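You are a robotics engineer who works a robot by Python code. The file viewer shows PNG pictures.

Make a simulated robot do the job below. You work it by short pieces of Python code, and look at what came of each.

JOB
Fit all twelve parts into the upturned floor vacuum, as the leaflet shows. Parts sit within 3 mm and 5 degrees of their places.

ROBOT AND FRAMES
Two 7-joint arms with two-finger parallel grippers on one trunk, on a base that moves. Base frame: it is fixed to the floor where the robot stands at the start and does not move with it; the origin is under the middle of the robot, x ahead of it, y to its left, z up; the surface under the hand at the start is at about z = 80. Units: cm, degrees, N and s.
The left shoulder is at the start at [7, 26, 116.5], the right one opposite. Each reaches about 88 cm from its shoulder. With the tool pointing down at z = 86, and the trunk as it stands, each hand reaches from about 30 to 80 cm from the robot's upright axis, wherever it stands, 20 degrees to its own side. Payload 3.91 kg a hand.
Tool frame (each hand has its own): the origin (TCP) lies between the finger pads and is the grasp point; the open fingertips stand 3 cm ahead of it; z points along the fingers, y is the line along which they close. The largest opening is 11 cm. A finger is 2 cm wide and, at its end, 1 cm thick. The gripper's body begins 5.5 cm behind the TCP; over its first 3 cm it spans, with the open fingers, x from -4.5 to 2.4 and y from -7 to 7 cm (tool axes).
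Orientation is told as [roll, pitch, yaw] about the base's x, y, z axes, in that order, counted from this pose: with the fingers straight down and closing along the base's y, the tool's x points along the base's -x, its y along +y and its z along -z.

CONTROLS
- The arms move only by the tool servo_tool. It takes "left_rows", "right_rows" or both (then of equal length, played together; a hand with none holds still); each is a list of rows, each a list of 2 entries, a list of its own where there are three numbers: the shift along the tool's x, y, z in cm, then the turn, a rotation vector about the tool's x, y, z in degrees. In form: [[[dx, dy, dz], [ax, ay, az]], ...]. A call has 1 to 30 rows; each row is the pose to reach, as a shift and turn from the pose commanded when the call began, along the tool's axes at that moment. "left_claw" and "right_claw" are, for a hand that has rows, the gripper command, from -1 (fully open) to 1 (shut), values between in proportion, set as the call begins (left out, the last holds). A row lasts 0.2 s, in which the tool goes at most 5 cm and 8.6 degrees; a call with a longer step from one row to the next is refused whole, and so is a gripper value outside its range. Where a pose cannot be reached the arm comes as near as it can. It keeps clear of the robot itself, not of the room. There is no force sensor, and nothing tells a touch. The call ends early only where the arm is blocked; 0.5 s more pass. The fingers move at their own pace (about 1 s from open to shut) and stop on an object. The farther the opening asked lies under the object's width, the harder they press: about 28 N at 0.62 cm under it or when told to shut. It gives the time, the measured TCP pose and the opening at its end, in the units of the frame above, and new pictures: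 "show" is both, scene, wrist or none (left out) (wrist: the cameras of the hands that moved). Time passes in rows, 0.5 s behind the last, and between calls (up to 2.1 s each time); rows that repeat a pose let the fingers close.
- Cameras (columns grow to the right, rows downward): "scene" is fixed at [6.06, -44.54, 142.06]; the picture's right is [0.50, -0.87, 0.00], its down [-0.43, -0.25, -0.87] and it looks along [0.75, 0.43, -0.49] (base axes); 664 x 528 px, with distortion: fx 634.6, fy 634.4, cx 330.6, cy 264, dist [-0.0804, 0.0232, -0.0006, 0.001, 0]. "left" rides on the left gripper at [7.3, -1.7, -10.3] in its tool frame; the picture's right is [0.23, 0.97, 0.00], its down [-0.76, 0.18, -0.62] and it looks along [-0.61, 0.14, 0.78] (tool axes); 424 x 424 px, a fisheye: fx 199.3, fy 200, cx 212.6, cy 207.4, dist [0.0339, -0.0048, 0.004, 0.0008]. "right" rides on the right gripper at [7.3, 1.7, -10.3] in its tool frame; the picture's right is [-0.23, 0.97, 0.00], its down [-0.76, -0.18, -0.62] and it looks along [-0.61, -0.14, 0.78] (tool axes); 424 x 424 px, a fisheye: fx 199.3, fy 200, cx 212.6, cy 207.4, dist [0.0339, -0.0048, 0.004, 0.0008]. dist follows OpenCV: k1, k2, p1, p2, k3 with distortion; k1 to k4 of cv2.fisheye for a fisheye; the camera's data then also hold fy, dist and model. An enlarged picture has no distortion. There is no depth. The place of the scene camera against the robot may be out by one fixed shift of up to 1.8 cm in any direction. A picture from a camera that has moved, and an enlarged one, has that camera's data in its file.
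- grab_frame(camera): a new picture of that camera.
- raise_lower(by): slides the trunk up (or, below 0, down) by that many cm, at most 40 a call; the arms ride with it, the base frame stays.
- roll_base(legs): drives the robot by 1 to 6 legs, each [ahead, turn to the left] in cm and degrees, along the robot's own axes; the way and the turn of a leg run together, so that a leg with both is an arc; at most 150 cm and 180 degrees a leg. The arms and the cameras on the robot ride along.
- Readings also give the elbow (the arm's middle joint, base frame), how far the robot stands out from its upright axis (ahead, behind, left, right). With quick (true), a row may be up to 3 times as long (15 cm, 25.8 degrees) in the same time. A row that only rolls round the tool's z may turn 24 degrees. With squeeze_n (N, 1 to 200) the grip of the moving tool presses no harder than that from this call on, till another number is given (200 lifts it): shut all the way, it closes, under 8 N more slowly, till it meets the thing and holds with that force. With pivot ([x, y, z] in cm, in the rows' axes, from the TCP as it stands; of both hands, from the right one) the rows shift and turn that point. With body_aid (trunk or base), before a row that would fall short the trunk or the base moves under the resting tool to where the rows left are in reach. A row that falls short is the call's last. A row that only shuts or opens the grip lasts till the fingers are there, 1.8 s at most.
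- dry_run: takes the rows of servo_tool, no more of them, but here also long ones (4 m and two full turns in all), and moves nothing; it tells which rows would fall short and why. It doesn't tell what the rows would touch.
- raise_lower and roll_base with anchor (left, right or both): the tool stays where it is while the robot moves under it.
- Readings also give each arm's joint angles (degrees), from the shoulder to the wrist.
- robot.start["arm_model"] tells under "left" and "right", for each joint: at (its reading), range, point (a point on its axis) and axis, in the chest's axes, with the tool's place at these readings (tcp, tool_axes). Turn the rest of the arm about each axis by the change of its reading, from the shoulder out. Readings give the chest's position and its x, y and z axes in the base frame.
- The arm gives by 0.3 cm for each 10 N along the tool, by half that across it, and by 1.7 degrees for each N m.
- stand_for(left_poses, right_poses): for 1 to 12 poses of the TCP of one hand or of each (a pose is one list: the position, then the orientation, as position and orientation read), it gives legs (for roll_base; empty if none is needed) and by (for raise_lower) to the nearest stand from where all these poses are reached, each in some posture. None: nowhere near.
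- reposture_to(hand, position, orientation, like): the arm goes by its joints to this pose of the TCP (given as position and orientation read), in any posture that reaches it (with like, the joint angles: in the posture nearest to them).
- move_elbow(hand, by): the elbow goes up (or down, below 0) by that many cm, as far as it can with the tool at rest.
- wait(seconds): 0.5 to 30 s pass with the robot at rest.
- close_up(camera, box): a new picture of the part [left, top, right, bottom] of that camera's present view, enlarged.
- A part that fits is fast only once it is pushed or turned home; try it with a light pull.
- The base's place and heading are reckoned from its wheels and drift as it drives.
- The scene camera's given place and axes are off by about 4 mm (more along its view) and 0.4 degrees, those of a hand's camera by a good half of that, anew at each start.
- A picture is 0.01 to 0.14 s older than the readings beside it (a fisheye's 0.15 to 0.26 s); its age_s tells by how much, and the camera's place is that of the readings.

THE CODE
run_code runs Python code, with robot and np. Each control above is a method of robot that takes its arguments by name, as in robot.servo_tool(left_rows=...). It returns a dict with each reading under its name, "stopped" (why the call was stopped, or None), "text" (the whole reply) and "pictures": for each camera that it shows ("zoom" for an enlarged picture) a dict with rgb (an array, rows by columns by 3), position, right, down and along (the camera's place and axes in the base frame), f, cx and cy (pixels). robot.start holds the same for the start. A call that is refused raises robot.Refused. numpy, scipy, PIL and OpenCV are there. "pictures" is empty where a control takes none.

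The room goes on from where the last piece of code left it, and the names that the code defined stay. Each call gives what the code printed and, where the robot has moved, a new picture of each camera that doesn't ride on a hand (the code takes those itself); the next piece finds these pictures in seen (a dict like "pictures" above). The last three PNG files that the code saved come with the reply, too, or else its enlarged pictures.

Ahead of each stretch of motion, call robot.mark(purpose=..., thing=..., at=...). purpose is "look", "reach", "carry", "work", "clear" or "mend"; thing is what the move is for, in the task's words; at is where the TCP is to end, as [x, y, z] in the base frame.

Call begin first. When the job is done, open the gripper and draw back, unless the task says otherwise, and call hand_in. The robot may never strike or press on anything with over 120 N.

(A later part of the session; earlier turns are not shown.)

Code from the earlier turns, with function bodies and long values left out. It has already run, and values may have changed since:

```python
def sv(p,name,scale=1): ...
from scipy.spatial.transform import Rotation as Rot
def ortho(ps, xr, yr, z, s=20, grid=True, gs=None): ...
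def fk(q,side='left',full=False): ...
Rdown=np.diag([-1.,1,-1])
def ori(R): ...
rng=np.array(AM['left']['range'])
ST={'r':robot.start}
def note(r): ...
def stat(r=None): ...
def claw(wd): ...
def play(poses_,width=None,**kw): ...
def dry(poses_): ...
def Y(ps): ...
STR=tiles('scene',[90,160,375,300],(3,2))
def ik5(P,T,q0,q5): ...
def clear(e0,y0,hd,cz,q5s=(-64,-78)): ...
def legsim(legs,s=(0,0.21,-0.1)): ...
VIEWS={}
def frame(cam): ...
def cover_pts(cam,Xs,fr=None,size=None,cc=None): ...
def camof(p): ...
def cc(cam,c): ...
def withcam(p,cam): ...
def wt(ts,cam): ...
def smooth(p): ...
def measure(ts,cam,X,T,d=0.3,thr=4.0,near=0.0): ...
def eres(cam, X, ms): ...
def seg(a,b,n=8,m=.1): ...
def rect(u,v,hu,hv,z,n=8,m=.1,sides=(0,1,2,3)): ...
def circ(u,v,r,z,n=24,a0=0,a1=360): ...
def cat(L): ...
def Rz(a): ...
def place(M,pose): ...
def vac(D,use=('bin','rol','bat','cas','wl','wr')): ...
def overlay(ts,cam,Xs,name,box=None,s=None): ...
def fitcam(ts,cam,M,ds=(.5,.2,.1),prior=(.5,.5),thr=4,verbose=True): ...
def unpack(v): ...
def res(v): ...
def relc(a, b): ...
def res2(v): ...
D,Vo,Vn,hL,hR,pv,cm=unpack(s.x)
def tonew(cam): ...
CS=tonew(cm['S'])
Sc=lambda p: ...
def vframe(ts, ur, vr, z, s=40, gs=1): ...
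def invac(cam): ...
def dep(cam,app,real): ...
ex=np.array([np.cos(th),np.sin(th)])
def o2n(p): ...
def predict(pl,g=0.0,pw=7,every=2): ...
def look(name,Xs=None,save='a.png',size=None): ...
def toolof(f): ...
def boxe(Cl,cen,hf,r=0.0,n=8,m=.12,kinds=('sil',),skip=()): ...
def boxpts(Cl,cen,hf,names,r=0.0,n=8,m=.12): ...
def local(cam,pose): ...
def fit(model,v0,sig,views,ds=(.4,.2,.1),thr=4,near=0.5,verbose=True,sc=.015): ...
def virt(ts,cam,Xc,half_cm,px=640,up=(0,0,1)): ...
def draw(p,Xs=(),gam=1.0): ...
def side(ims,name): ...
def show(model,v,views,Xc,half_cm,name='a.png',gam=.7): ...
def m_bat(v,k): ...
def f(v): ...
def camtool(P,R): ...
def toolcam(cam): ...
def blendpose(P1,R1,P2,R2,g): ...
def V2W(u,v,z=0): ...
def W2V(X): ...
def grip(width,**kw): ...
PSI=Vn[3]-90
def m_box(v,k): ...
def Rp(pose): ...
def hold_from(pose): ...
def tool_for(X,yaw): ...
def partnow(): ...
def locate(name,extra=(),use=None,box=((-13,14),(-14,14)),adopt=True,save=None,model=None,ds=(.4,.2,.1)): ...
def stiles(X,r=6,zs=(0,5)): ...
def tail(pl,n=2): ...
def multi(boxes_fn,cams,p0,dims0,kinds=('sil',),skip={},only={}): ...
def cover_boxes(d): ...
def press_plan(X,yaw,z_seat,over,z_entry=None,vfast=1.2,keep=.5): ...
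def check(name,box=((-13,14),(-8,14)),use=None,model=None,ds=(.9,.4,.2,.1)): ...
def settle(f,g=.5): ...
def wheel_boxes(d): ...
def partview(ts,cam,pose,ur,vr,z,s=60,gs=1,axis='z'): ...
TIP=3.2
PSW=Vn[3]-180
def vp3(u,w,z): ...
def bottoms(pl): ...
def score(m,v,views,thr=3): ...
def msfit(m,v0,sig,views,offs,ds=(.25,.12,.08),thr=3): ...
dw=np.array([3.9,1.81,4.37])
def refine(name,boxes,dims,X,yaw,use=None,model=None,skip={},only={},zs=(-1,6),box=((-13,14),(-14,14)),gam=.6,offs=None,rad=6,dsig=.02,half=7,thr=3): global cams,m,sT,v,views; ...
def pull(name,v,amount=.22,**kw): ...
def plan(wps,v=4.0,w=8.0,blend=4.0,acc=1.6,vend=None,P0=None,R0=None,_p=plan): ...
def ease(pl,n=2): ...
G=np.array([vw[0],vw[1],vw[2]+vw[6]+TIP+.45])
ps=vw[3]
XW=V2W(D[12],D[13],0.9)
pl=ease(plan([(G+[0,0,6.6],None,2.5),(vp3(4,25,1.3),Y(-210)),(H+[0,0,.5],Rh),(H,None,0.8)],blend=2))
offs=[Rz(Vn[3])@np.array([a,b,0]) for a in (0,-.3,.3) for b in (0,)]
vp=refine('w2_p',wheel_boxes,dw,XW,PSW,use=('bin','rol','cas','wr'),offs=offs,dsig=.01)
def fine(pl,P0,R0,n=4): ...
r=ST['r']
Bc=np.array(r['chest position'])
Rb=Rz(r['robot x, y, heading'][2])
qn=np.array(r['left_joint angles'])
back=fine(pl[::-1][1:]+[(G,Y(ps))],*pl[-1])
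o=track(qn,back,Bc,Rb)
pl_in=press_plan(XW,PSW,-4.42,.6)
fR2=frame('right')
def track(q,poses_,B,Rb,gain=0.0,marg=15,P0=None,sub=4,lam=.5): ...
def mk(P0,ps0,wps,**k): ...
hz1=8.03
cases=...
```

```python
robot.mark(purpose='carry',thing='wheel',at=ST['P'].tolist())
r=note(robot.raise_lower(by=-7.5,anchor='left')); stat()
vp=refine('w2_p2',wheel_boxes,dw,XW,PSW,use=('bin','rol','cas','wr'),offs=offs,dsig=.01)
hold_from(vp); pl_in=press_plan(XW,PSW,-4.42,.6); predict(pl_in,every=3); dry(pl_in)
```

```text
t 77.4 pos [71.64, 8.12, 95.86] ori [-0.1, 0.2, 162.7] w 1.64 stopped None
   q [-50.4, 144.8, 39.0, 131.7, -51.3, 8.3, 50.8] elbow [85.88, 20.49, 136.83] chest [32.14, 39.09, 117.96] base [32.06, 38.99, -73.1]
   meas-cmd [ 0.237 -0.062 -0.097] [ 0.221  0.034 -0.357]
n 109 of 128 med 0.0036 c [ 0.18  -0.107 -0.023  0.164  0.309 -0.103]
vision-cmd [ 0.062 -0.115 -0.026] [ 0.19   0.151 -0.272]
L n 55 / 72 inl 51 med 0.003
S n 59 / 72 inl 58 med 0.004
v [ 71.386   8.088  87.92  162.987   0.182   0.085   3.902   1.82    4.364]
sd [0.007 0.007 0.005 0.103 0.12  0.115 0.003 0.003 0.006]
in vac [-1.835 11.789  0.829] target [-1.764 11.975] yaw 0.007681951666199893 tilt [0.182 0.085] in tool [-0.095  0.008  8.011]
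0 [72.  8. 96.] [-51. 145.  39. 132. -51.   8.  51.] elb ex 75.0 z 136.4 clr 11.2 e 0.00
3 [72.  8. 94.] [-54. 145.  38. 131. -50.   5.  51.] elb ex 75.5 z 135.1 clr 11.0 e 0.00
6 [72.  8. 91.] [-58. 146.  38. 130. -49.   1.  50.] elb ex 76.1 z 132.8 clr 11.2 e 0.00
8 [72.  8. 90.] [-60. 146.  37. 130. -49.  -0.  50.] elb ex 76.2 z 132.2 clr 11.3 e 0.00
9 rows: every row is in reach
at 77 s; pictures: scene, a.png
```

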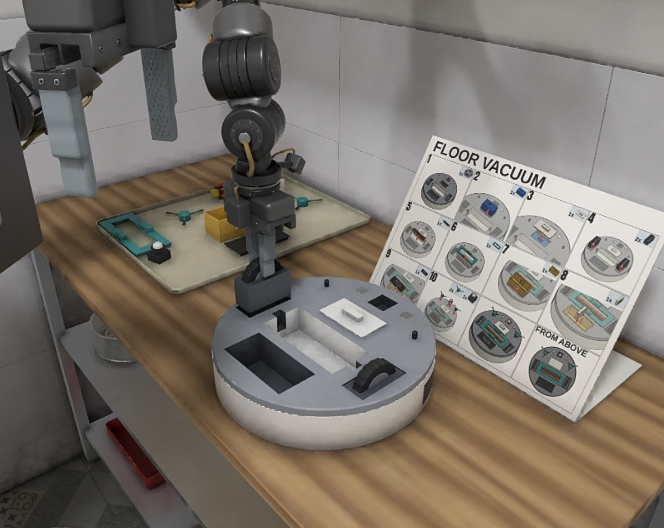

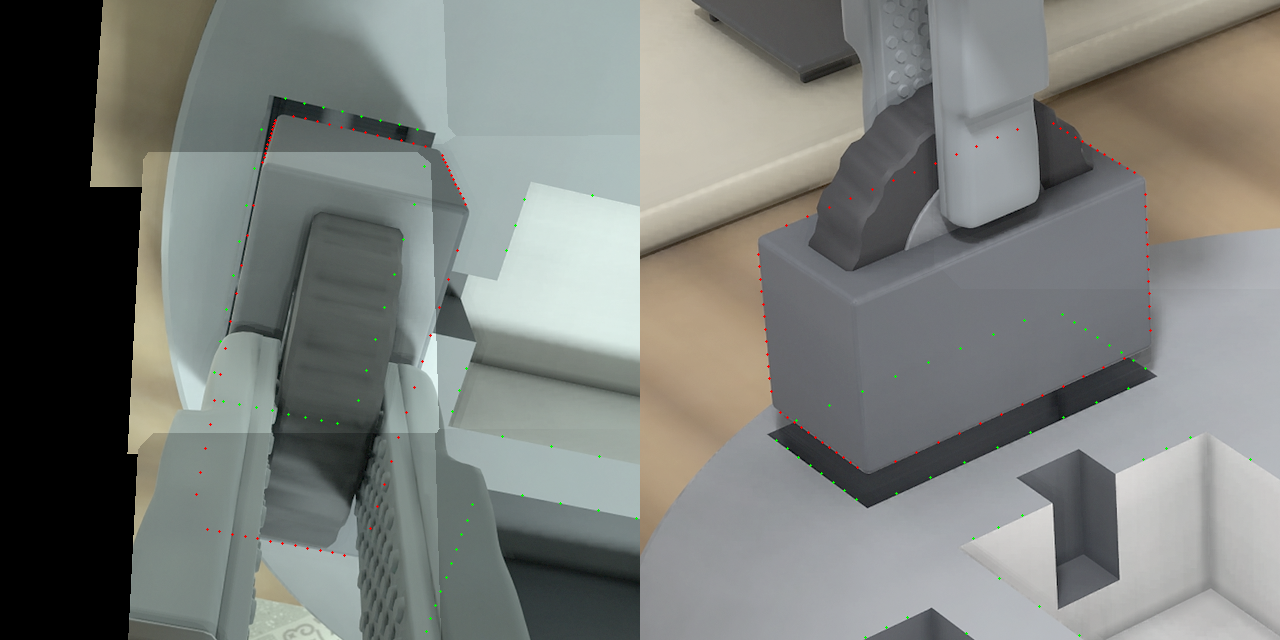

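```python
def enter(X,yaw,z_seat,over,z_entry=0.0,depth=.8,vfast=1.2,tol=.3):
    z0=W2V(partnow()[:3])[2]; R=tool_for(X,yaw)[1]
    at=lambda z: np.r_[X[:2],Vn[2]+z]-R@ST['hp']
    play(plan([(at(z0-.4*(z0-z_entry)),R,.3),(at(z_entry-depth),None,.45)],blend=.05)); stat()
    lag=ST['r']['left_position'][2]-ST['P'][2]
    if lag>tol: print('NOT IN, lag',lag); return False
    w=[(at(z_seat+.35),None,vfast)] if z_seat+.35<z_entry-depth-.2 else []
    play(tail(plan(w+[(at(z_seat-over),None,.4)],blend=.05))); stat(); return True
robot.mark(purpose='work',thing='wheel',at=(pl_in[-1][0]+[0,0,.6]).tolist())
ok=enter(XW,PSW,-4.42,.65)
v=check('w2_in',use=('bin','rol','cas','wr'),box=((-13,14),(-14,14)))
sT1=stiles(XW,6,(-1,4))
side([draw(virt(v['t'],v['cam'],XW,6),[],gam=.6),draw(virt(sT1,CS,XW,6),[],gam=.6)],'b.png')
```

```text
t 78.8 pos [71.7, 8.32, 94.1] ori [0.0, 0.2, 162.7] w 1.64 stopped None
   q [-55.0, 142.9, 42.0, 131.6, -54.1, 5.1, 50.3] elbow [87.09, 20.14, 133.85] chest [32.09, 39.06, 118.19] base [32.06, 38.99, -73.1]
   meas-cmd [ 0.109  0.125 -0.202] [-0.264 -0.116 -0.078]
t 80.5 pos [71.67, 8.24, 90.58] ori [-0.3, 0.2, 162.7] w 1.64 stopped None
   q [-60.7, 144.1, 40.5, 129.6, -52.0, 0.3, 49.2] elbow [86.9, 18.12, 131.49] chest [32.11, 39.14, 118.18] base [32.06, 38.99, -73.1]
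   meas-cmd [0.079 0.045 0.548] [ 0.022 -0.205 -0.077]
n 95 of 128 med 0.0041 c [-0.105  0.482 -0.507 -0.345 -0.278 -0.217]
vision-cmd [0.001 0.037 0.65 ] [-0.377 -0.318  0.   ]
part by hand [-1.716 11.974 -4.42 ] cmd [-1.764 11.975 -5.07 ]
at 81 s; pictures: scene, b.png
```

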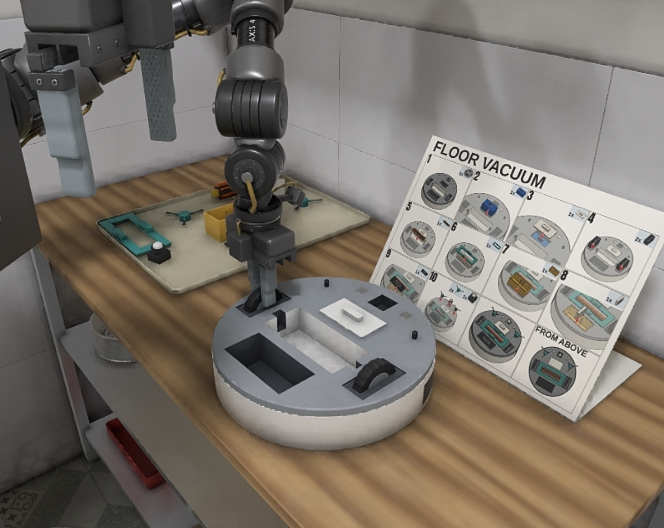

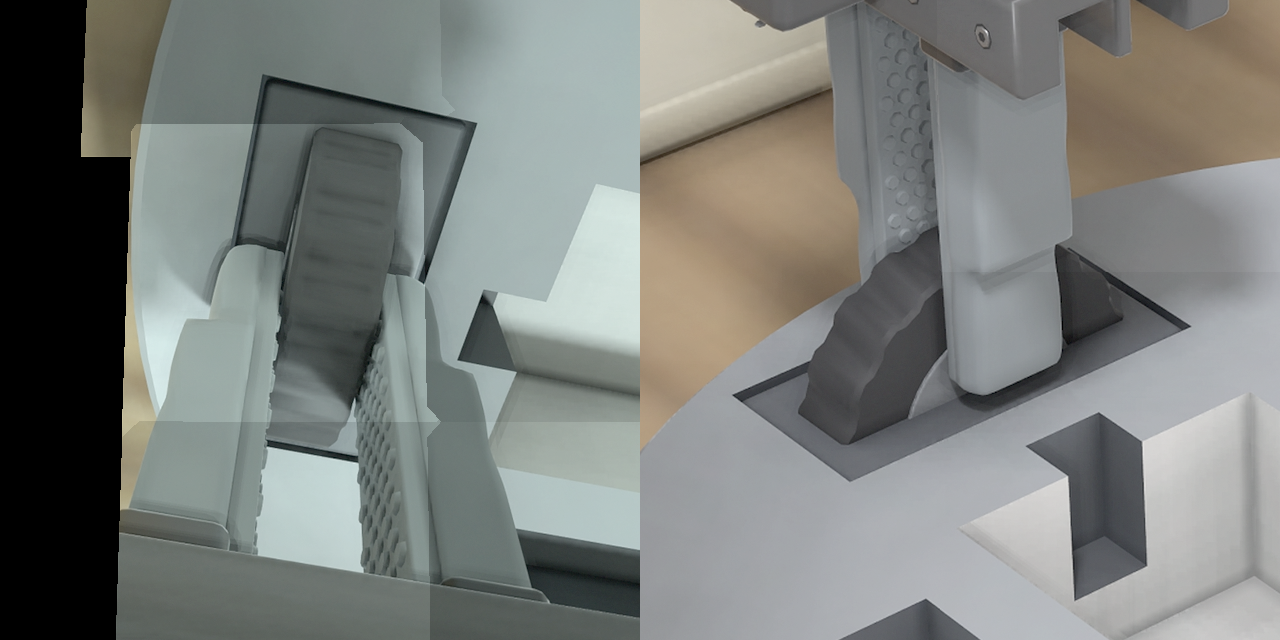

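```python
v=pull('w2_pull',v,use=('bin','rol','cas','wr'),box=((-13,14),(-14,14)))
w2=VIEWS['w2_h']
ortho(wt(w2['t'],w2['cam']),(105,129),(38,56),82.3,s=36,gs=1).save('a.png')
draw(virt(w2['t'],w2['cam'],[117,47.5,82.3],10,900),gam=.7).save('b.png')
draw(virt(STR,CS,[110,50,82.3],4,700),gam=.7).save('c.png')
```

```text
t 81.4 pos [71.68, 8.24, 90.58] ori [-0.3, 0.2, 162.7] w 1.64 stopped None
   q [-60.4, 144.1, 40.4, 130.0, -52.0, 0.1, 49.5] elbow [87.02, 18.16, 131.48] chest [32.13, 39.11, 118.1] base [32.06, 38.98, -73.1]
   meas-cmd [ 0.089  0.045 -0.323] [ 0.022 -0.205 -0.077]
n 96 of 128 med 0.0044 c [-0.008 -0.115  0.171 -0.194 -0.02  -0.024]
vision-cmd [ 0.02   0.004 -0.232] [-0.045 -0.191 -0.007]
part by hand [-1.719 11.986 -4.431] cmd [-1.764 11.975 -4.2  ]
at 81 s; pictures: scene, a.png, b.png, c.png
```

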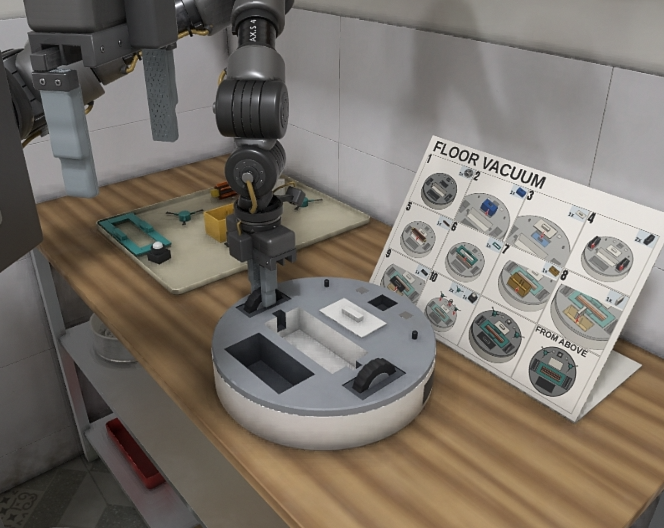

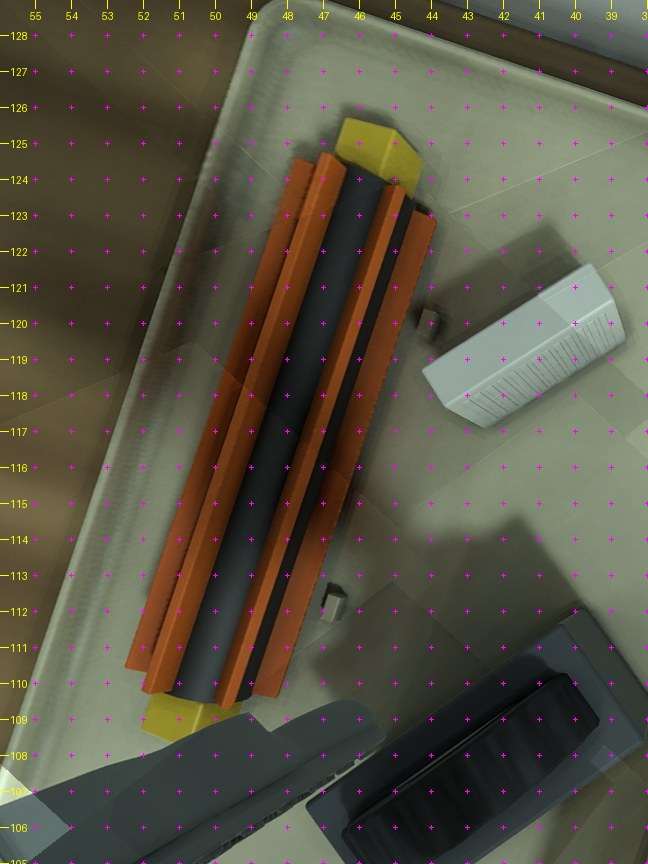

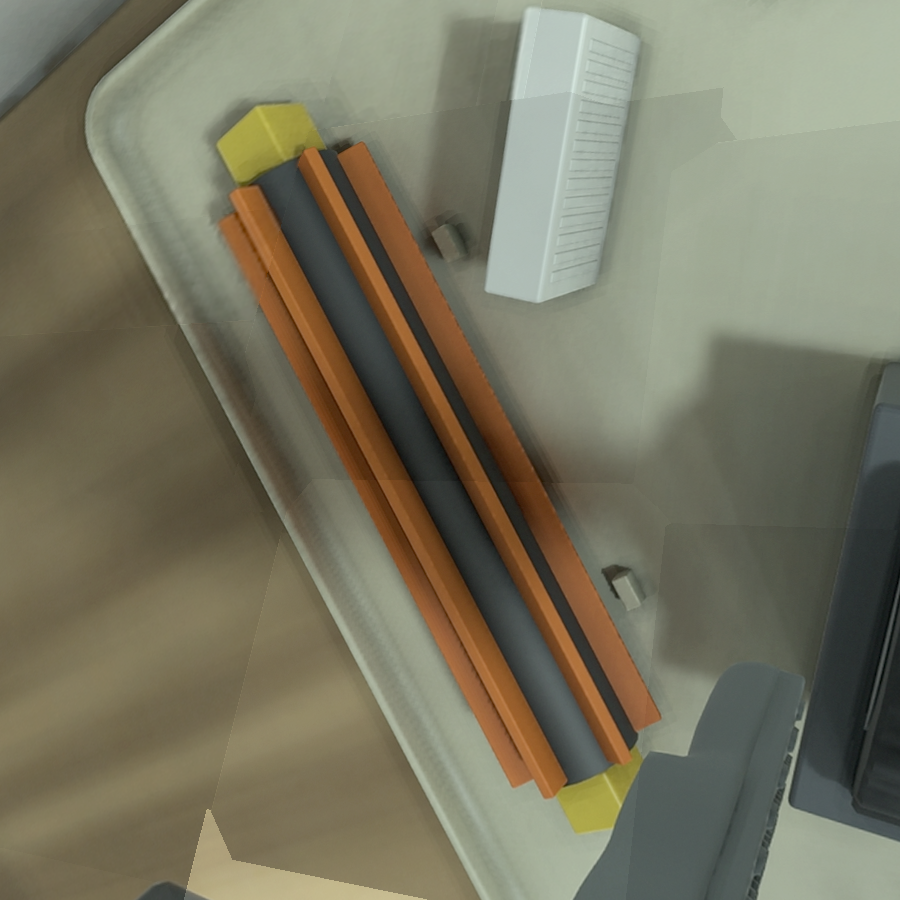

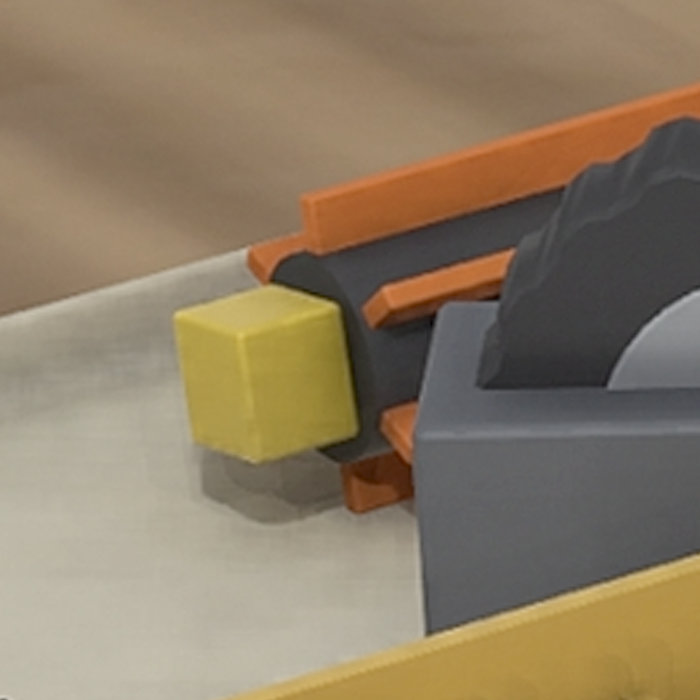

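```python
def Rx(a): return Rot.from_euler('x',a,degrees=True).as_matrix()
def roller_parts(d):
    # cube half, cube inner x, cube outer x, fin half length, fin outer r, fin half thickness
    B=[((s*(d[1]+d[2])/2,0,0),((d[2]-d[1])/2,d[0],d[0]),.06,5,np.eye(3)) for s in(1,-1)]
    B+=[((0,0,(d[4]+1.2)/2),(d[3],d[5],(d[4]-1.2)/2),.04,10,Rx(60*i)) for i in range(6)]
    return B
def hidden(Cl,X,B,core=None):
    hid=np.zeros(len(X),bool)
    for c,hf,r,n,Rb_ in B:
        o=Rb_.T@Cl-c; Pq=X@Rb_-np.array(c); dd=Pq-o; hf2=np.array(hf)-.07
        with np.errstate(all='ignore'):
            t1=(-hf2-o)/dd; t2=(hf2-o)/dd
        tn=np.minimum(t1,t2).max(1); tf=np.maximum(t1,t2).min(1); hid|=(tn<tf)&(tn<1)&(tf>0)
    if core:
        for t in np.linspace(0,5,51):
            Q=X+t*(Cl-X)/np.linalg.norm(Cl-X,axis=1)[:,None]; hid|=(np.hypot(Q[:,1],Q[:,2])<core[0])&(np.abs(Q[:,0])<core[1])
    return hid
def multiR(parts,cams,p0,d0,core=None,kinds=('sil',),keep=None):
    npz=len(p0); nd=len(d0); names={}; masks={}
    def pts(Cl,d,k):
        L=[]
        for (c,hf,r,n,Rb_),nm in zip(parts(d),names[k]):
            L+=[(a@Rb_.T,b@Rb_.T) for a,b in boxpts(Rb_.T@Cl,c,hf,nm,r=r,n=n,m=.1 if n>5 else .2)]
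        return cat(L)
    for k in cams:
        Cl=local(cams[k],np.array(p0)); B=parts(np.array(d0))
        names[k]=[boxe(Rb_.T@Cl,c,hf,kinds=kinds) for c,hf,r,n,Rb_ in B]
        X,T=pts(Cl,np.array(d0),k); masks[k]=~hidden(Cl,X,B,core)
        if keep: masks[k]&=keep(k,X)
    def model(v,k):
        cam=cams[k]
        if k=='S' and len(v)>npz+nd: cam=cc(cam,np.r_[v[npz+nd:npz+nd+2],0,0,0,0])
        X,T=pts(local(cam,v[:npz]),v[npz:npz+nd],k)
        return (cam,)+place((X[masks[k]],T[masks[k]]),v[:npz])
    return model
cams={'L':w2['cam'],'S':CS}; views={'L':w2['t'],'S':STR}
dr0=[.75,7.4,8.8,7.3,2.0,.15]; best=[]
for roll in (-12,-6,0):
  for dy in (-.2,.2):
    p0=[116.7,48.0+dy,82.3,-18.5,roll,0]
    m=multiR(roller_parts,cams,p0,dr0,core=(1.4,7.4))
    vr=fit(m,[*p0,*dr0,0,0],[1,1,.2,2,8,.2,.1,.2,.2,.2,.15,.05,.3,.3],views,ds=(.3,.2,.12,.08),thr=3,verbose=False); best.append((score(m,vr,views),vr)); print(best[-1])
vr=max(best,key=lambda b:b[0])[1]
m=multiR(roller_parts,cams,vr[:6],vr[6:12],core=(1.4,7.4))
vr=fit(m,vr,[1,1,.2,2,8,.2,.1,.2,.2,.2,.15,.05,.3,.3],views,ds=(.12,.08),thr=3)
show(m,vr,views,vr[:3],9.5,gam=.7)
```

```text
(np.int64(330), array([116.899,  48.156,  82.082, -18.568,  -8.944,  -0.006,   0.784,   7.434,   8.798,   7.283,   1.89 ,   0.149,  -0.104,   0.043]))
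(np.int64(286), array([116.826,  47.895,  82.565, -18.659,  -8.721,  -0.228,   0.771,   7.24 ,   8.597,   7.115,   1.852,   0.136,   0.17 ,  -0.338]))
(np.int64(331), array([116.899,  48.156,  82.082, -18.567,  -8.934,  -0.004,   0.784,   7.433,   8.798,   7.283,   1.89 ,   0.149,  -0.104,   0.042]))
(np.int64(332), array([116.899,  48.156,  82.082, -18.566,  -8.94 ,  -0.003,   0.784,   7.434,   8.798,   7.283,   1.891,   0.149,  -0.104,   0.043]))
(np.int64(251), array([116.901,  48.155,  82.078, -18.591,  -4.731,  -0.031,   0.783,   7.433,   8.796,   7.289,   1.886,   0.014,  -0.109,   0.033]))
(np.int64(306), array([116.897,  48.152,  82.089, -18.601,  -8.926,  -0.019,   0.784,   7.43 ,   8.794,   7.28 ,   1.891,   0.148,  -0.102,   0.037]))
L n 187 / 195 inl 186 med 0.004
S n 163 / 197 inl 155 med 0.004
v [116.899  48.156  82.081 -18.568  -8.964  -0.004   0.784   7.434   8.798   7.283   1.89    0.149  -0.105   0.043]
sd [0.003 0.006 0.011 0.028 0.089 0.028 0.002 0.008 0.006 0.004 0.002 0.003 0.004 0.008]
at 81 s; pictures: a.png
```

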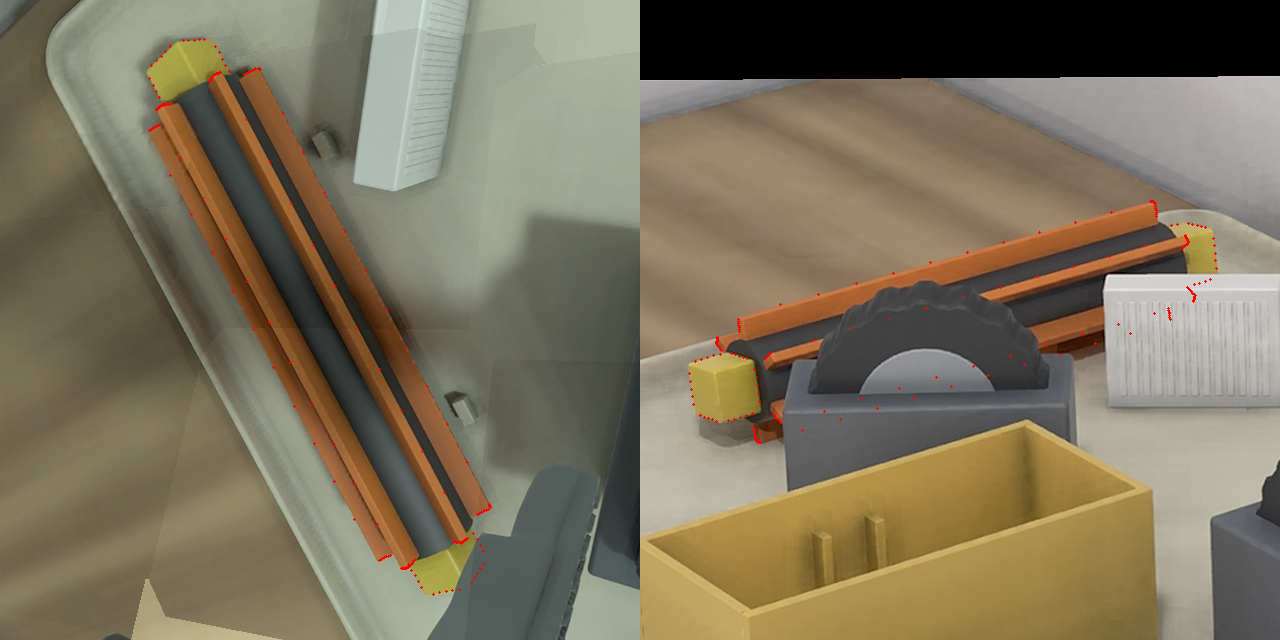

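```python
Pv,Rv=v['tool']; sF=stiles(Pv,4,(-4,6))
def toolview(ts,cam,P,R,x0,zr=(-5,4),yr=(-4,4),s=70):
    M=R@np.array([[0,0,-1],[0,1,0],[-1,0,0]]).T   # up = -z, left = y, normal = -x
    M=np.stack([-R[:,2],R[:,1],np.cross(-R[:,2],R[:,1])],1)
    c2=(M.T@(cam[0]-P),cam[1]@M); sgn=M[:,2]@R[:,0]
    return ortho(wt(ts,c2),(-zr[1],-zr[0]),yr,x0*sgn,s=s,gs=1)
side([toolview(sF,CS,Pv,Rv,-1.1),toolview(v['t'],v['cam'],Pv,Rv,.9)],'a.png')
```

```text
at 81 s; pictures: a.png
```

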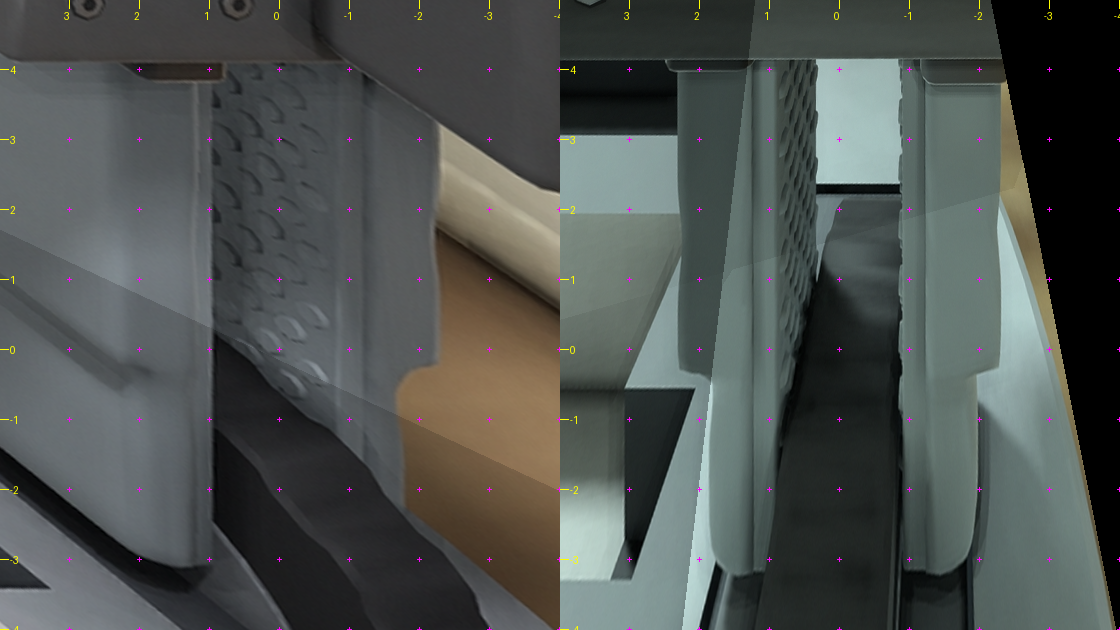

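```python
robot.mark(purpose='clear',thing='wheel',at=(ST['P']+[0,0,3]).tolist())
grip(4.8); stat()
RR=Rz(vr[3])@Rx(vr[4]); Rg=RR@Rz(180)@Rdown
Gr=vr[:3]+RR@[0,0,TIP-.7]; Hr=vr[:3]+RR@[0,0,TIP+3.4]
print(Gr,Hr,ori(Rg))
def family(P,R,cz,q5s=(-80,-72,-64,-56,-48,-40),q0=None):
    B=np.array([32.13,39.11,cz]); Pp=Rb.T@(P-B); Tt=Rb.T@R; ps=(ori(R)[2]+73.1+120+180)%360-180
    for q5 in q5s:
        best=None
        for s0 in ([q0] if q0 is not None else ([90,80,-105,70,q5,10,ps],[60,105,-80,70,q5,10,ps],[10,110,-50,70,q5,10,ps])):
            q,e=ik5(Pp,Tt,np.array(s0,float),q5)
            if best is None or e<best[1]-.01: best=(q,e)
        q,e=best; E=Rb@fk(q,full=True)[2][3]+B; print('  ',q.round(0),'e %.2f elb ex %.1f z %.1f'%(e,E[:2]@ex,E[2]))
for cz in (118.1,127):
    print(cz,'hover'); family(Hr,Rg,cz); print('grasp'); family(Gr,Rg,cz)
def predict(pl,every=2,g=.05,mg=15,q0=None,cz=None,P0=None):
    r=ST['r']; B=np.array(r['chest position']); Rb=Rz(r['robot x, y, heading'][2])
    if cz: B[2]=cz
    o=track(r['left_joint angles'] if q0 is None else q0,pl,B,Rb,g,mg); cl=[np.hypot(max(0,86.2-E[:2]@ex),max(0,137.6-E[2])) for q,E,e in o]
    for i in list(range(0,len(o),every))+[len(o)-1] if every else [int(np.argmin(cl)),len(o)-1]:
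        q,E,e=o[i]; print(i,pl[i][0].round(0),q.round(0),'elb ex %.1f z %.1f clr %.1f e %.2f'%(E[:2]@ex,E[2],cl[i],e))
pl=ease(plan([(ST['P']+[0,0,2.9],None,2.5),(ST['P']+[1,3.5,2.9],None),(np.array([80,24,90.]),None),(np.array([100,38,90.5]),None),(Hr+[-1,-.5,1.2],Rg),(Hr,None)],blend=3))
predict(pl,every=1); dry(pl+[(Gr,Rg)])
```

```text
t 82.3 pos [71.71, 8.28, 90.94] ori [-0.3, 0.1, 162.8] w 4.85 stopped None
   q [-60.1, 144.0, 40.5, 130.1, -52.1, 0.5, 49.5] elbow [86.97, 18.5, 132.02] chest [32.1, 39.14, 118.12] base [32.06, 38.99, -73.1]
   meas-cmd [0.119 0.085 0.037] [ 0.052 -0.11   0.023]
[117.023  48.526  84.55 ] [117.227  49.131  88.6  ] [  8.964   0.    161.432]
118.1 hover
   [ 80.  98. -97.  41. -80.  23. -91.] e 0.00 elb ex 72.9 z 118.2
   [ 61.  99. -88.  47. -72.  30. -84.] e 0.00 elb ex 72.6 z 119.8
   [ 48. 101. -83.  52. -64.  35. -77.] e 0.00 elb ex 72.4 z 121.3
   [ 38. 103. -80.  56. -56.  39. -71.] e 0.00 elb ex 72.3 z 122.6
   [ 30. 104. -78.  58. -48.  42. -65.] e 0.00 elb ex 72.4 z 123.8
   [ 23. 105. -77.  61. -40.  44. -59.] e 0.00 elb ex 72.5 z 124.8
grasp
   [ 120.   98. -133.   37.  -80.   17.  -95.] e 0.00 elb ex 73.3 z 114.9
   [  94.   97. -118.   44.  -72.   26.  -86.] e 0.00 elb ex 73.0 z 116.5
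   [  72.   98. -105.   49.  -64.   31.  -79.] e 0.00 elb ex 72.8 z 118.0
   [ 55.  99. -95.  53. -56.  36. -72.] e 0.00 elb ex 72.8 z 119.4
   [ 41. 100. -88.  56. -48.  39. -66.] e 0.00 elb ex 72.9 z 120.7
   [ 30. 101. -84.  59. -40.  41. -60.] e 0.00 elb ex 73.1 z 121.7
127 hover
   [  12.   79.  -24.   12.  -80.   18. -110.] e 0.19 elb ex 76.0 z 119.6
   [-22.  82.  -2.  29. -72.  26. -95.] e 0.00 elb ex 74.4 z 121.0
   [-46.  84.  13.  38. -64.  31. -85.] e 0.00 elb ex 73.8 z 122.5
   [ 107.   96. -147.   44.  -56.   35.  -77.] e 0.10 elb ex 73.5 z 123.9
   [  85.   95. -132.   48.  -48.   38.  -70.] e 0.00 elb ex 73.6 z 125.0
   [  60.   95. -114.   51.  -40.   41.  -63.] e 0.00 elb ex 73.7 z 126.1
grasp
   [  -8.   71.   40.   14.  -80.  -26. -122.] e 1.00 elb ex 73.5 z 116.4
   [  18.   76.  -44.   12.  -72.   30. -103.] e 0.24 elb ex 76.0 z 116.8
   [ -3.  80. -30.  27. -64.  32. -90.] e 0.00 elb ex 74.7 z 118.6
   [-17.  82. -23.  36. -56.  35. -81.] e 0.00 elb ex 74.2 z 120.1
   [-27.  84. -20.  41. -48.  38. -72.] e 0.00 elb ex 74.1 z 121.3
   [-37.  86. -16.  45. -40.  40. -65.] e 0.00 elb ex 74.1 z 122.4
0 [72.  8. 92.] [-59. 144.  41. 130. -53.   2.  50.] elb ex 76.5 z 132.7 clr 10.9 e 0.00
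1 [72.  9. 94.] [-55. 142.  42. 133. -54.   4.  51.] elb ex 76.5 z 133.9 clr 10.3 e 0.01
2 [73. 13. 93.] [-54. 137.  39. 138. -56.   1.  50.] elb ex 77.6 z 133.3 clr 9.7 e 0.02
3 [75. 16. 92.] [-53. 131.  36. 142. -57.  -3.  46.] elb ex 78.6 z 131.9 clr 9.5 e 0.03
4 [77. 20. 91.] [-47. 129.  22. 144. -51.  -7.  40.] elb ex 78.2 z 133.0 clr 9.2 e 0.09
5 [79. 23. 90.] [-40. 133.   1. 144. -36. -11.  30.] elb ex 76.7 z 136.1 clr 9.6 e 0.19
6 [82. 25. 90.] [-32. 127.  -8. 143. -38. -11.  22.] elb ex 76.6 z 135.3 clr 9.9 e 0.06
7 [85. 28. 90.] [-21. 122. -19. 140. -39.  -8.  12.] elb ex 75.4 z 135.1 clr 11.0 e 0.05
8 [89. 30. 90.] [-12. 121. -31. 136. -38.  -4.   4.] elb ex 74.0 z 135.5 clr 12.4 e 0.02
9 [92. 32. 90.] [ -6. 122. -41. 131. -35.  -1.  -5.] elb ex 72.7 z 136.2 clr 13.6 e 0.02
10 [95. 35. 90.] [ -2. 123. -49. 125. -32.   4. -12.] elb ex 71.8 z 136.6 clr 14.5 e 0.02
11 [98. 37. 90.] [  0. 123. -55. 119. -29.   8. -18.] elb ex 71.2 z 136.8 clr 15.0 e 0.02
12 [102.  39.  90.] [  2. 123. -60. 113. -26.  13. -23.] elb ex 70.9 z 136.4 clr 15.3 e 0.02
13 [105.  41.  90.] [  3. 122. -66. 105. -23.  19. -28.] elb ex 70.9 z 135.6 clr 15.4 e 0.02
14 [108.  43.  90.] [  4. 120. -70.  96. -20.  26. -33.] elb ex 71.2 z 134.3 clr 15.4 e 0.02
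15 [111.  45.  90.] [  5. 117. -73.  87. -18.  34. -36.] elb ex 71.7 z 132.5 clr 15.4 e 0.02
16 [115.  48.  90.] [  6. 113. -76.  76. -15.  42. -39.] elb ex 72.4 z 130.2 clr 15.7 e 0.02
17 [117.  49.  89.] [  5. 110. -77.  68. -14.  47. -40.] elb ex 73.0 z 128.1 clr 16.3 e 0.01
18 [117.  49.  89.] [  5. 109. -77.  66. -14.  47. -41.] elb ex 73.2 z 127.4 clr 16.5 e 0.00
19 [117.  49.  89.] [  5. 108. -77.  65. -14.  48. -41.] elb ex 73.3 z 127.1 clr 16.6 e 0.00
20 [117.  49.  89.] [  5. 108. -77.  65. -14.  48. -41.] elb ex 73.3 z 127.0 clr 16.6 e 0.00
20 [117.  49.  89.] [  5. 108. -77.  65. -14.  48. -41.] elb ex 73.3 z 127.0 clr 16.6 e 0.00
22 rows: every row is in reach
at 82 s; pictures: scene
```

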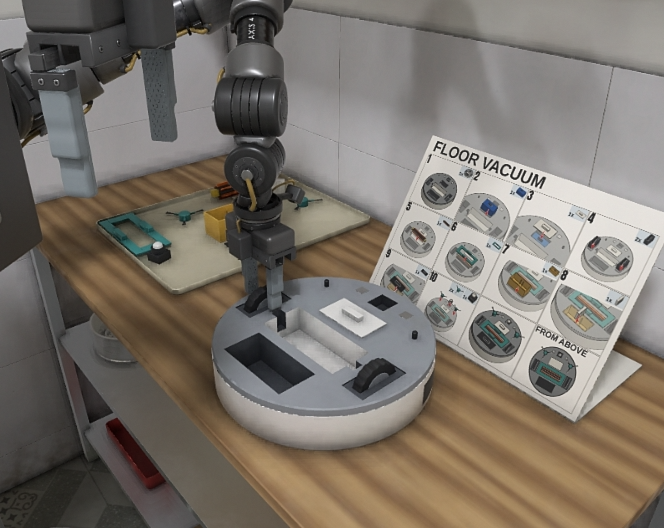

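```python
for mid in ((82,19,91),(85,19,90.5)):
    pl=ease(plan([(ST['P']+[0,0,2.7],None,2.5),(ST['P']+[2.2,3.2,2.7],None),(np.array(mid),None),(np.array([102,35,90.]),None),(Hr+[-1,-.5,1.0],Rg),(Hr,None)],blend=3))
    predict(pl[:9],every=1); predict(pl,every=0); dry(pl+[(Gr,Rg)])
    print([tuple(W2V(p-[0,0,TIP]).round(1).tolist()) for p,_ in pl[:8]])
```

```text
0 [72.  8. 92.] [-59. 144.  41. 130. -53.   2.  50.] elb ex 76.5 z 132.7 clr 10.9 e 0.00
1 [72.  9. 94.] [-55. 142.  41. 132. -54.   4.  49.] elb ex 76.7 z 133.7 clr 10.3 e 0.01
2 [75. 12. 93.] [-54. 136.  38. 136. -56.   2.  46.] elb ex 77.8 z 133.0 clr 9.6 e 0.02
3 [77. 15. 92.] [-52. 129.  35. 137. -58.  -0.  40.] elb ex 78.7 z 131.7 clr 9.5 e 0.03
4 [80. 17. 92.] [-50. 122.  31. 137. -60.  -2.  34.] elb ex 79.1 z 130.1 clr 10.3 e 0.03
5 [83. 20. 91.] [-45. 114.  27. 136. -64.  -2.  26.] elb ex 79.0 z 128.1 clr 11.9 e 0.05
6 [86. 22. 91.] [-38. 106.  24. 134. -70.  -1.  18.] elb ex 78.1 z 125.5 clr 14.6 e 0.07
7 [89. 25. 91.] [-28.  95.  20. 131. -82.  -1.   9.] elb ex 76.6 z 120.9 clr 19.2 e 0.10
8 [92. 27. 90.] [  7. 101. -22. 127. -72.   0.  -0.] elb ex 74.9 z 124.6 clr 17.2 e 0.11
8 [92. 27. 90.] [  7. 101. -22. 127. -72.   0.  -0.] elb ex 74.9 z 124.6 clr 17.2 e 0.11
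3 [77. 15. 92.] [-52. 129.  35. 137. -58.  -0.  40.] elb ex 78.7 z 131.7 clr 9.5 e 0.03
20 [117.  49.  89.] [ 17. 106. -77.  63. -32.  46. -53.] elb ex 72.7 z 125.7 clr 18.0 e 0.00
22 rows: every row is in reach
[(-1.7, 12.0, 1.6), (-1.3, 13.2, 3.3), (0.1, 16.7, 3.0), (2.0, 19.9, 2.2), (3.9, 23.2, 1.3), (5.9, 26.4, 0.7), (8.0, 29.6, 0.5), (10.2, 32.7, 0.4)]
0 [72.  8. 92.] [-59. 144.  41. 130. -53.   2.  50.] elb ex 76.5 z 132.7 clr 10.9 e 0.00
1 [72.  9. 94.] [-55. 142.  41. 132. -54.   4.  49.] elb ex 76.7 z 133.7 clr 10.3 e 0.01
2 [75. 12. 93.] [-54. 136.  38. 135. -56.   2.  46.] elb ex 77.8 z 133.0 clr 9.6 e 0.03
3 [78. 14. 92.] [-52. 129.  35. 135. -58.   1.  39.] elb ex 78.7 z 131.7 clr 9.5 e 0.03
4 [81. 16. 92.] [-50. 122.  31. 134. -60.  -0.  31.] elb ex 79.2 z 130.1 clr 10.3 e 0.03
5 [84. 18. 91.] [-46. 115.  28. 132. -63.  -1.  23.] elb ex 79.1 z 128.3 clr 11.7 e 0.04
6 [87. 21. 90.] [-40. 108.  24. 130. -68.  -1.  15.] elb ex 78.3 z 126.0 clr 14.0 e 0.06
7 [90. 24. 90.] [-31.  98.  21. 128. -78.  -1.   7.] elb ex 77.0 z 122.2 clr 17.9 e 0.09
8 [93. 26. 90.] [  5.  99. -17. 124. -75.   0.  -1.] elb ex 75.3 z 123.2 clr 18.0 e 0.40
8 [93. 26. 90.] [  5.  99. -17. 124. -75.   0.  -1.] elb ex 75.3 z 123.2 clr 18.0 e 0.40
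3 [78. 14. 92.] [-52. 129.  35. 135. -58.   1.  39.] elb ex 78.7 z 131.7 clr 9.5 e 0.03
20 [117.  49.  89.] [ 16. 106. -77.  63. -31.  46. -53.] elb ex 72.7 z 125.8 clr 18.0 e 0.00
22 rows: every row is in reach
[(-1.7, 12.0, 1.6), (-1.3, 13.2, 3.3), (0.3, 16.6, 3.0), (2.6, 19.5, 2.2), (5.0, 22.5, 1.3), (7.3, 25.4, 0.5), (9.4, 28.6, 0.2), (11.3, 32.0, 0.1)]
at 82 s; pictures: scene
```

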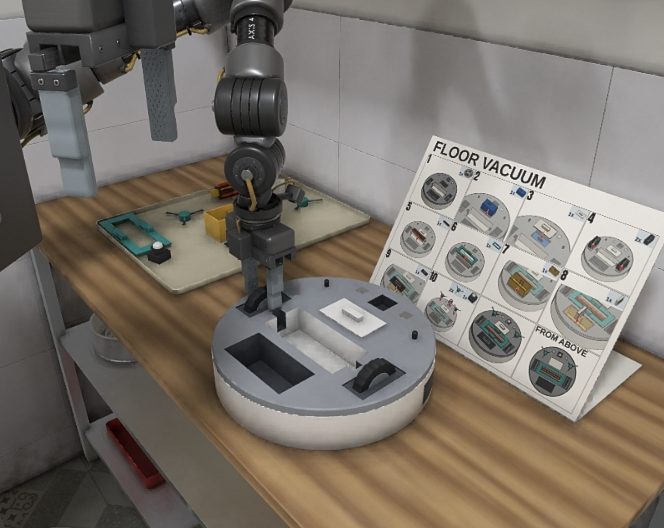

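```python
robot.mark(purpose='reach',thing='roller brush',at=Gr.tolist())
pl=ease(plan([(ST['P']+[0,0,3.0],None,2.5),(ST['P']+[2.6,4.6,2.9],None),(np.array([83,19,91]),None),(np.array([102,35,90.3]),None),(Hr+[-1,-.5,1.0],Rg),(Hr,None)],blend=2))
print([tuple(W2V(p-[0,0,TIP]).round(1).tolist()) for p,_ in pl[:5]]); predict(pl,every=0)
play(pl,width=4.9); stat()
v=look('rol_h',[(x,y,z) for x in (107,117,127) for y in (40,48,54) for z in (80.5,84)],size=(75,75)); print(len(v['t']))
settle(v['fr'],.5); v['cam']=camtool(ST['P'],ST['R'])
dr=vr[6:12].copy()
cams={'L':v['cam']}; views={'L':v['t']}
m=multiR(roller_parts,cams,vr[:6],dr,core=(1.4,7.4))
vr2=msfit(m,[*vr[:6],*dr],[1,1,.3,2,3,.5]+[.005]*6,views,[np.array([a,b,0]) for a in(-.25,0,.25) for b in (-.25,0,.25)],ds=(.2,.12,.08))
show(m,vr2,views,vr2[:3],10,'b.png',gam=.7)
```

```text
[(-1.7, 12.0, 1.7), (-1.4, 13.1, 3.6), (-0.5, 16.7, 3.4), (1.6, 19.8, 2.6), (3.9, 22.8, 1.6)]
3 [77. 15. 93.] [-51. 130.  36. 138. -58.   0.  42.] elb ex 78.6 z 132.0 clr 9.4 e 0.03
20 [117.  49.  89.] [ 17. 106. -77.  62. -32.  46. -53.] elb ex 72.7 z 125.6 clr 18.1 e 0.00
t 87.4 pos [117.34, 49.33, 88.62] ori [8.9, 0.2, 161.5] w 4.85 stopped None
   q [16.6, 106.6, -77.7, 62.9, -30.3, 45.8, -52.2] elbow [94.32, 52.34, 125.77] chest [32.15, 39.07, 118.16] base [32.07, 38.99, -73.1]
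   meas-cmd [0.113 0.199 0.02 ] [-0.003 -0.21   0.068]
9
est-cmd [-0.096  0.351  0.064] [-0.015 -0.191  0.061]
L n 154 / 174 inl 151 med 0.004
v [117.228  47.935  82.008 -18.538  -9.107  -0.434   0.788   7.429   8.795   7.292   1.888   0.148]
sd [0.006 0.005 0.019 0.041 0.121 0.136 0.003 0.005 0.005 0.004 0.003 0.003]
at 87 s; pictures: scene, a.png, b.png
```

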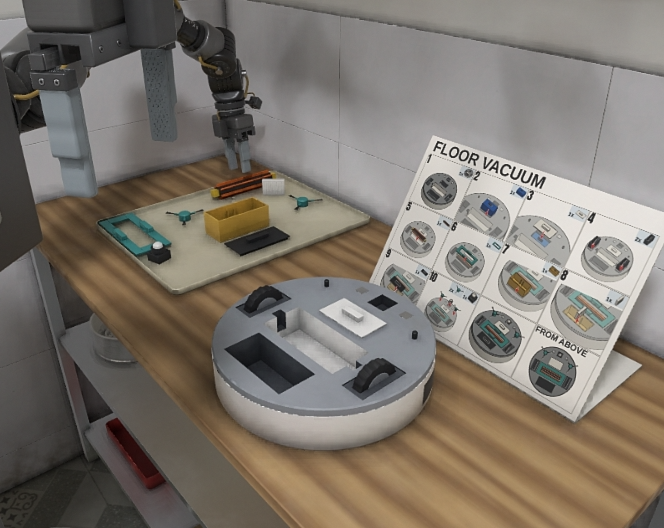

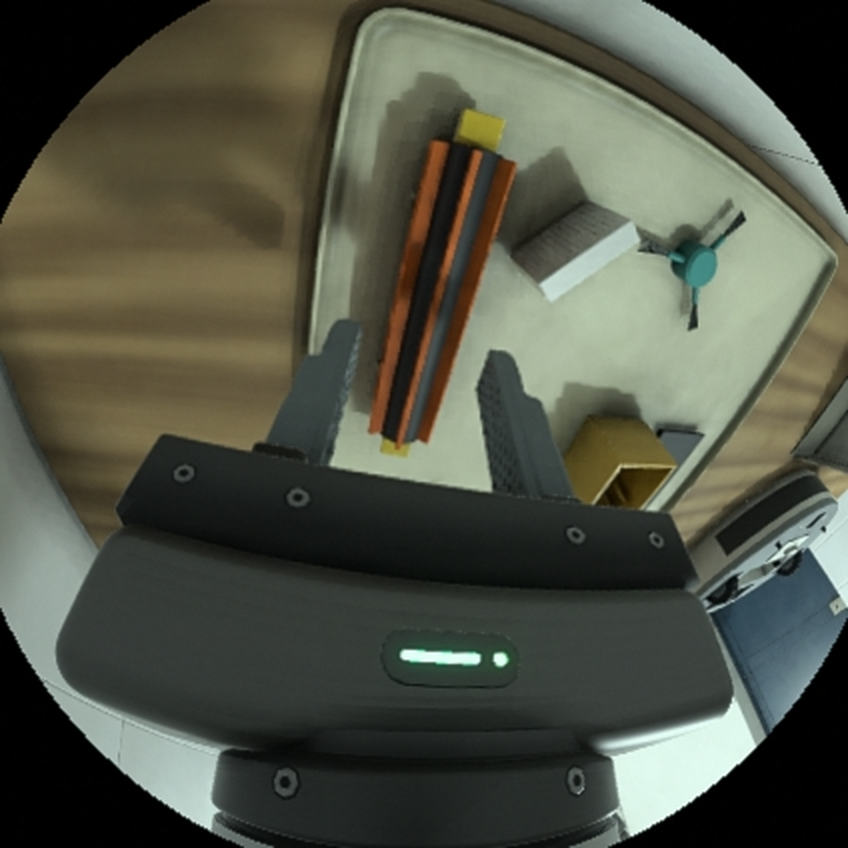

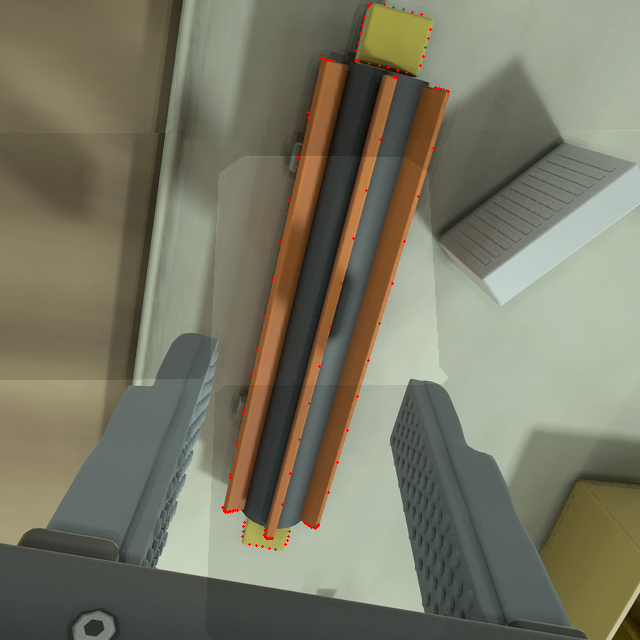

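```python
r=note(robot.move_elbow(hand='left',by=-6.3)); stat()
v=look('rol_h2',[(x,y,z) for x in (107,117,127) for y in (40,48,54) for z in (80.5,84)],size=(75,75),save=None)
settle(v['fr'],.3); v['cam']=camtool(ST['P'],ST['R'])
cams={'L':v['cam']}; views={'L':v['t']}
m=multiR(roller_parts,cams,vr2[:6],dr,core=(1.4,7.4))
vr3=msfit(m,[*vr2[:6],*dr],[1,1,.3,2,3,.5]+[.005]*6,views,[np.array([a,b,0]) for a in(-.25,0,.25) for b in (-.25,0,.25)],ds=(.2,.12,.08))
show(m,vr3,views,vr3[:3],10,'b.png',gam=.7)
RR=Rz(vr3[3])@Rx(vr3[4]); Rg=RR@Rz(180)@Rdown; Gr=vr3[:3]+RR@[0,0,TIP-.7]
pl=plan([(Gr,Rg)],v=1.5); predict(pl,every=0)
```

```text
t 89.1 pos [117.37, 49.38, 88.58] ori [8.9, 0.2, 161.5] w 4.85 stopped None
   q [59.0, 99.9, -87.3, 47.7, -70.7, 31.1, -83.3] elbow [94.49, 53.59, 119.89] chest [32.15, 39.08, 118.17] base [32.07, 38.99, -73.1]
   meas-cmd [ 0.191  0.073 -0.052] [ 0.004 -0.114  0.038]
est-cmd [-0.021  0.227 -0.005] [ 0.024 -0.109  0.024]
L n 177 / 193 inl 176 med 0.003
v [117.066  48.022  82.083 -18.628  -9.173  -0.084   0.789   7.433   8.794   7.288   1.89    0.148]
sd [0.004 0.004 0.015 0.035 0.119 0.106 0.003 0.004 0.004 0.004 0.003 0.003]
0 [117.  49.  88.] [ 60. 100. -90.  49. -69.  32. -82.] elb ex 72.5 z 119.8 clr 22.4 e 0.00
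3 [117.  48.  85.] [  63.   98. -100.   50.  -60.   34.  -76.] elb ex 73.0 z 118.7 clr 23.1 e 0.00
at 89 s; pictures: scene, b.png
```

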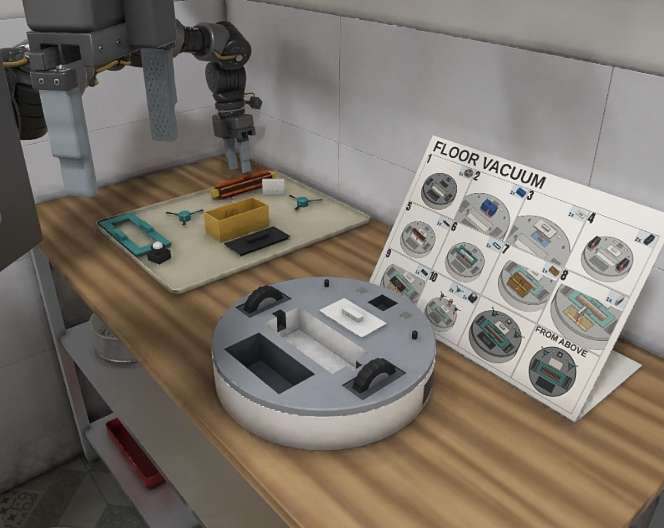

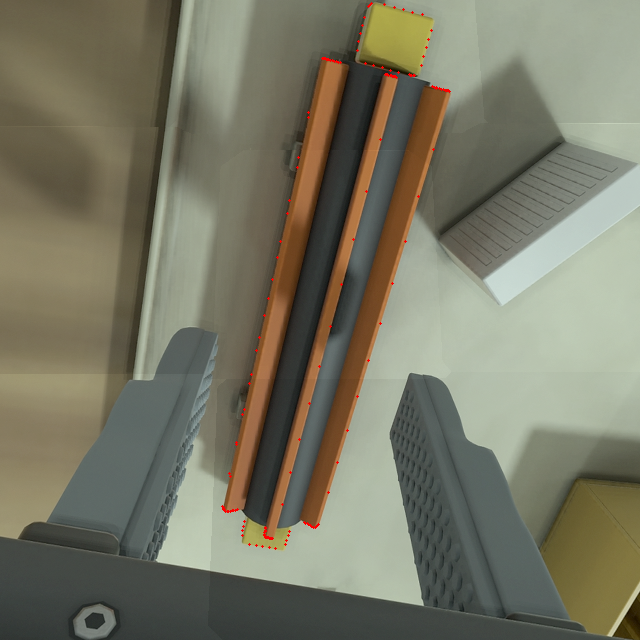

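```python
Gr=vr3[:3]+RR@[0,-.05,TIP-.7]
play(plan([(Gr,Rg)],v=1.5),width=4.7); stat()
grip(0); stat()
v=look('rol_g',[(x,y,z) for x in (107,117,127) for y in (43,48,53) for z in (80.5,84)],size=(75,75),save=None)
v['cam']=camtool(ST['P'],ST['R']); cams={'L':v['cam']}; views={'L':v['t']}
m=multiR(roller_parts,cams,vr3[:6],dr,core=(1.4,7.4))
vr4=msfit(m,[*vr3[:6],*dr],[1,1,.3,2,3,.5]+[.005]*6,views,[np.array([a,b,0]) for a in(0,) for b in (-.2,0,.2)],ds=(.2,.12,.08))
show(m,vr4,views,vr4[:3],9,'b.png',gam=.7)
hold_from(vr4[:6]); print(ST['hp'],np.degrees(Rot.from_matrix(ST['hR']@Rz(180)@Rdown).as_rotvec()))
```

```text
t 90.5 pos [117.26, 48.06, 84.68] ori [9.1, -0.1, 161.5] w 4.74 stopped None
   q [61.8, 97.6, -98.5, 50.0, -60.2, 34.2, -75.7] elbow [94.96, 52.68, 118.71] chest [32.14, 39.08, 118.16] base [32.06, 38.99, -73.1]
   meas-cmd [ 0.082 -0.293  0.121] [0.101 0.072 0.128]
t 91.6 pos [117.26, 48.01, 84.71] ori [9.1, -0.1, 161.5] w 3.68 stopped None
   q [61.7, 97.6, -98.4, 50.0, -60.3, 34.2, -75.8] elbow [94.96, 52.68, 118.71] chest [32.15, 39.08, 118.16] base [32.07, 38.99, -73.1]
   meas-cmd [ 0.082 -0.343  0.151] [0.101 0.072 0.128]
L n 93 / 168 inl 92 med 0.003
v [117.023  47.987  82.092 -18.626  -8.16    0.111   0.792   7.427   8.798   7.29    1.887   0.152]
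sd [0.005 0.01  0.036 0.049 0.197 0.136 0.004 0.004 0.004 0.004 0.005 0.004]
[-0.03  -0.002  2.499] [ 1.013 -0.109 -0.019]
at 92 s; pictures: scene, b.png
```

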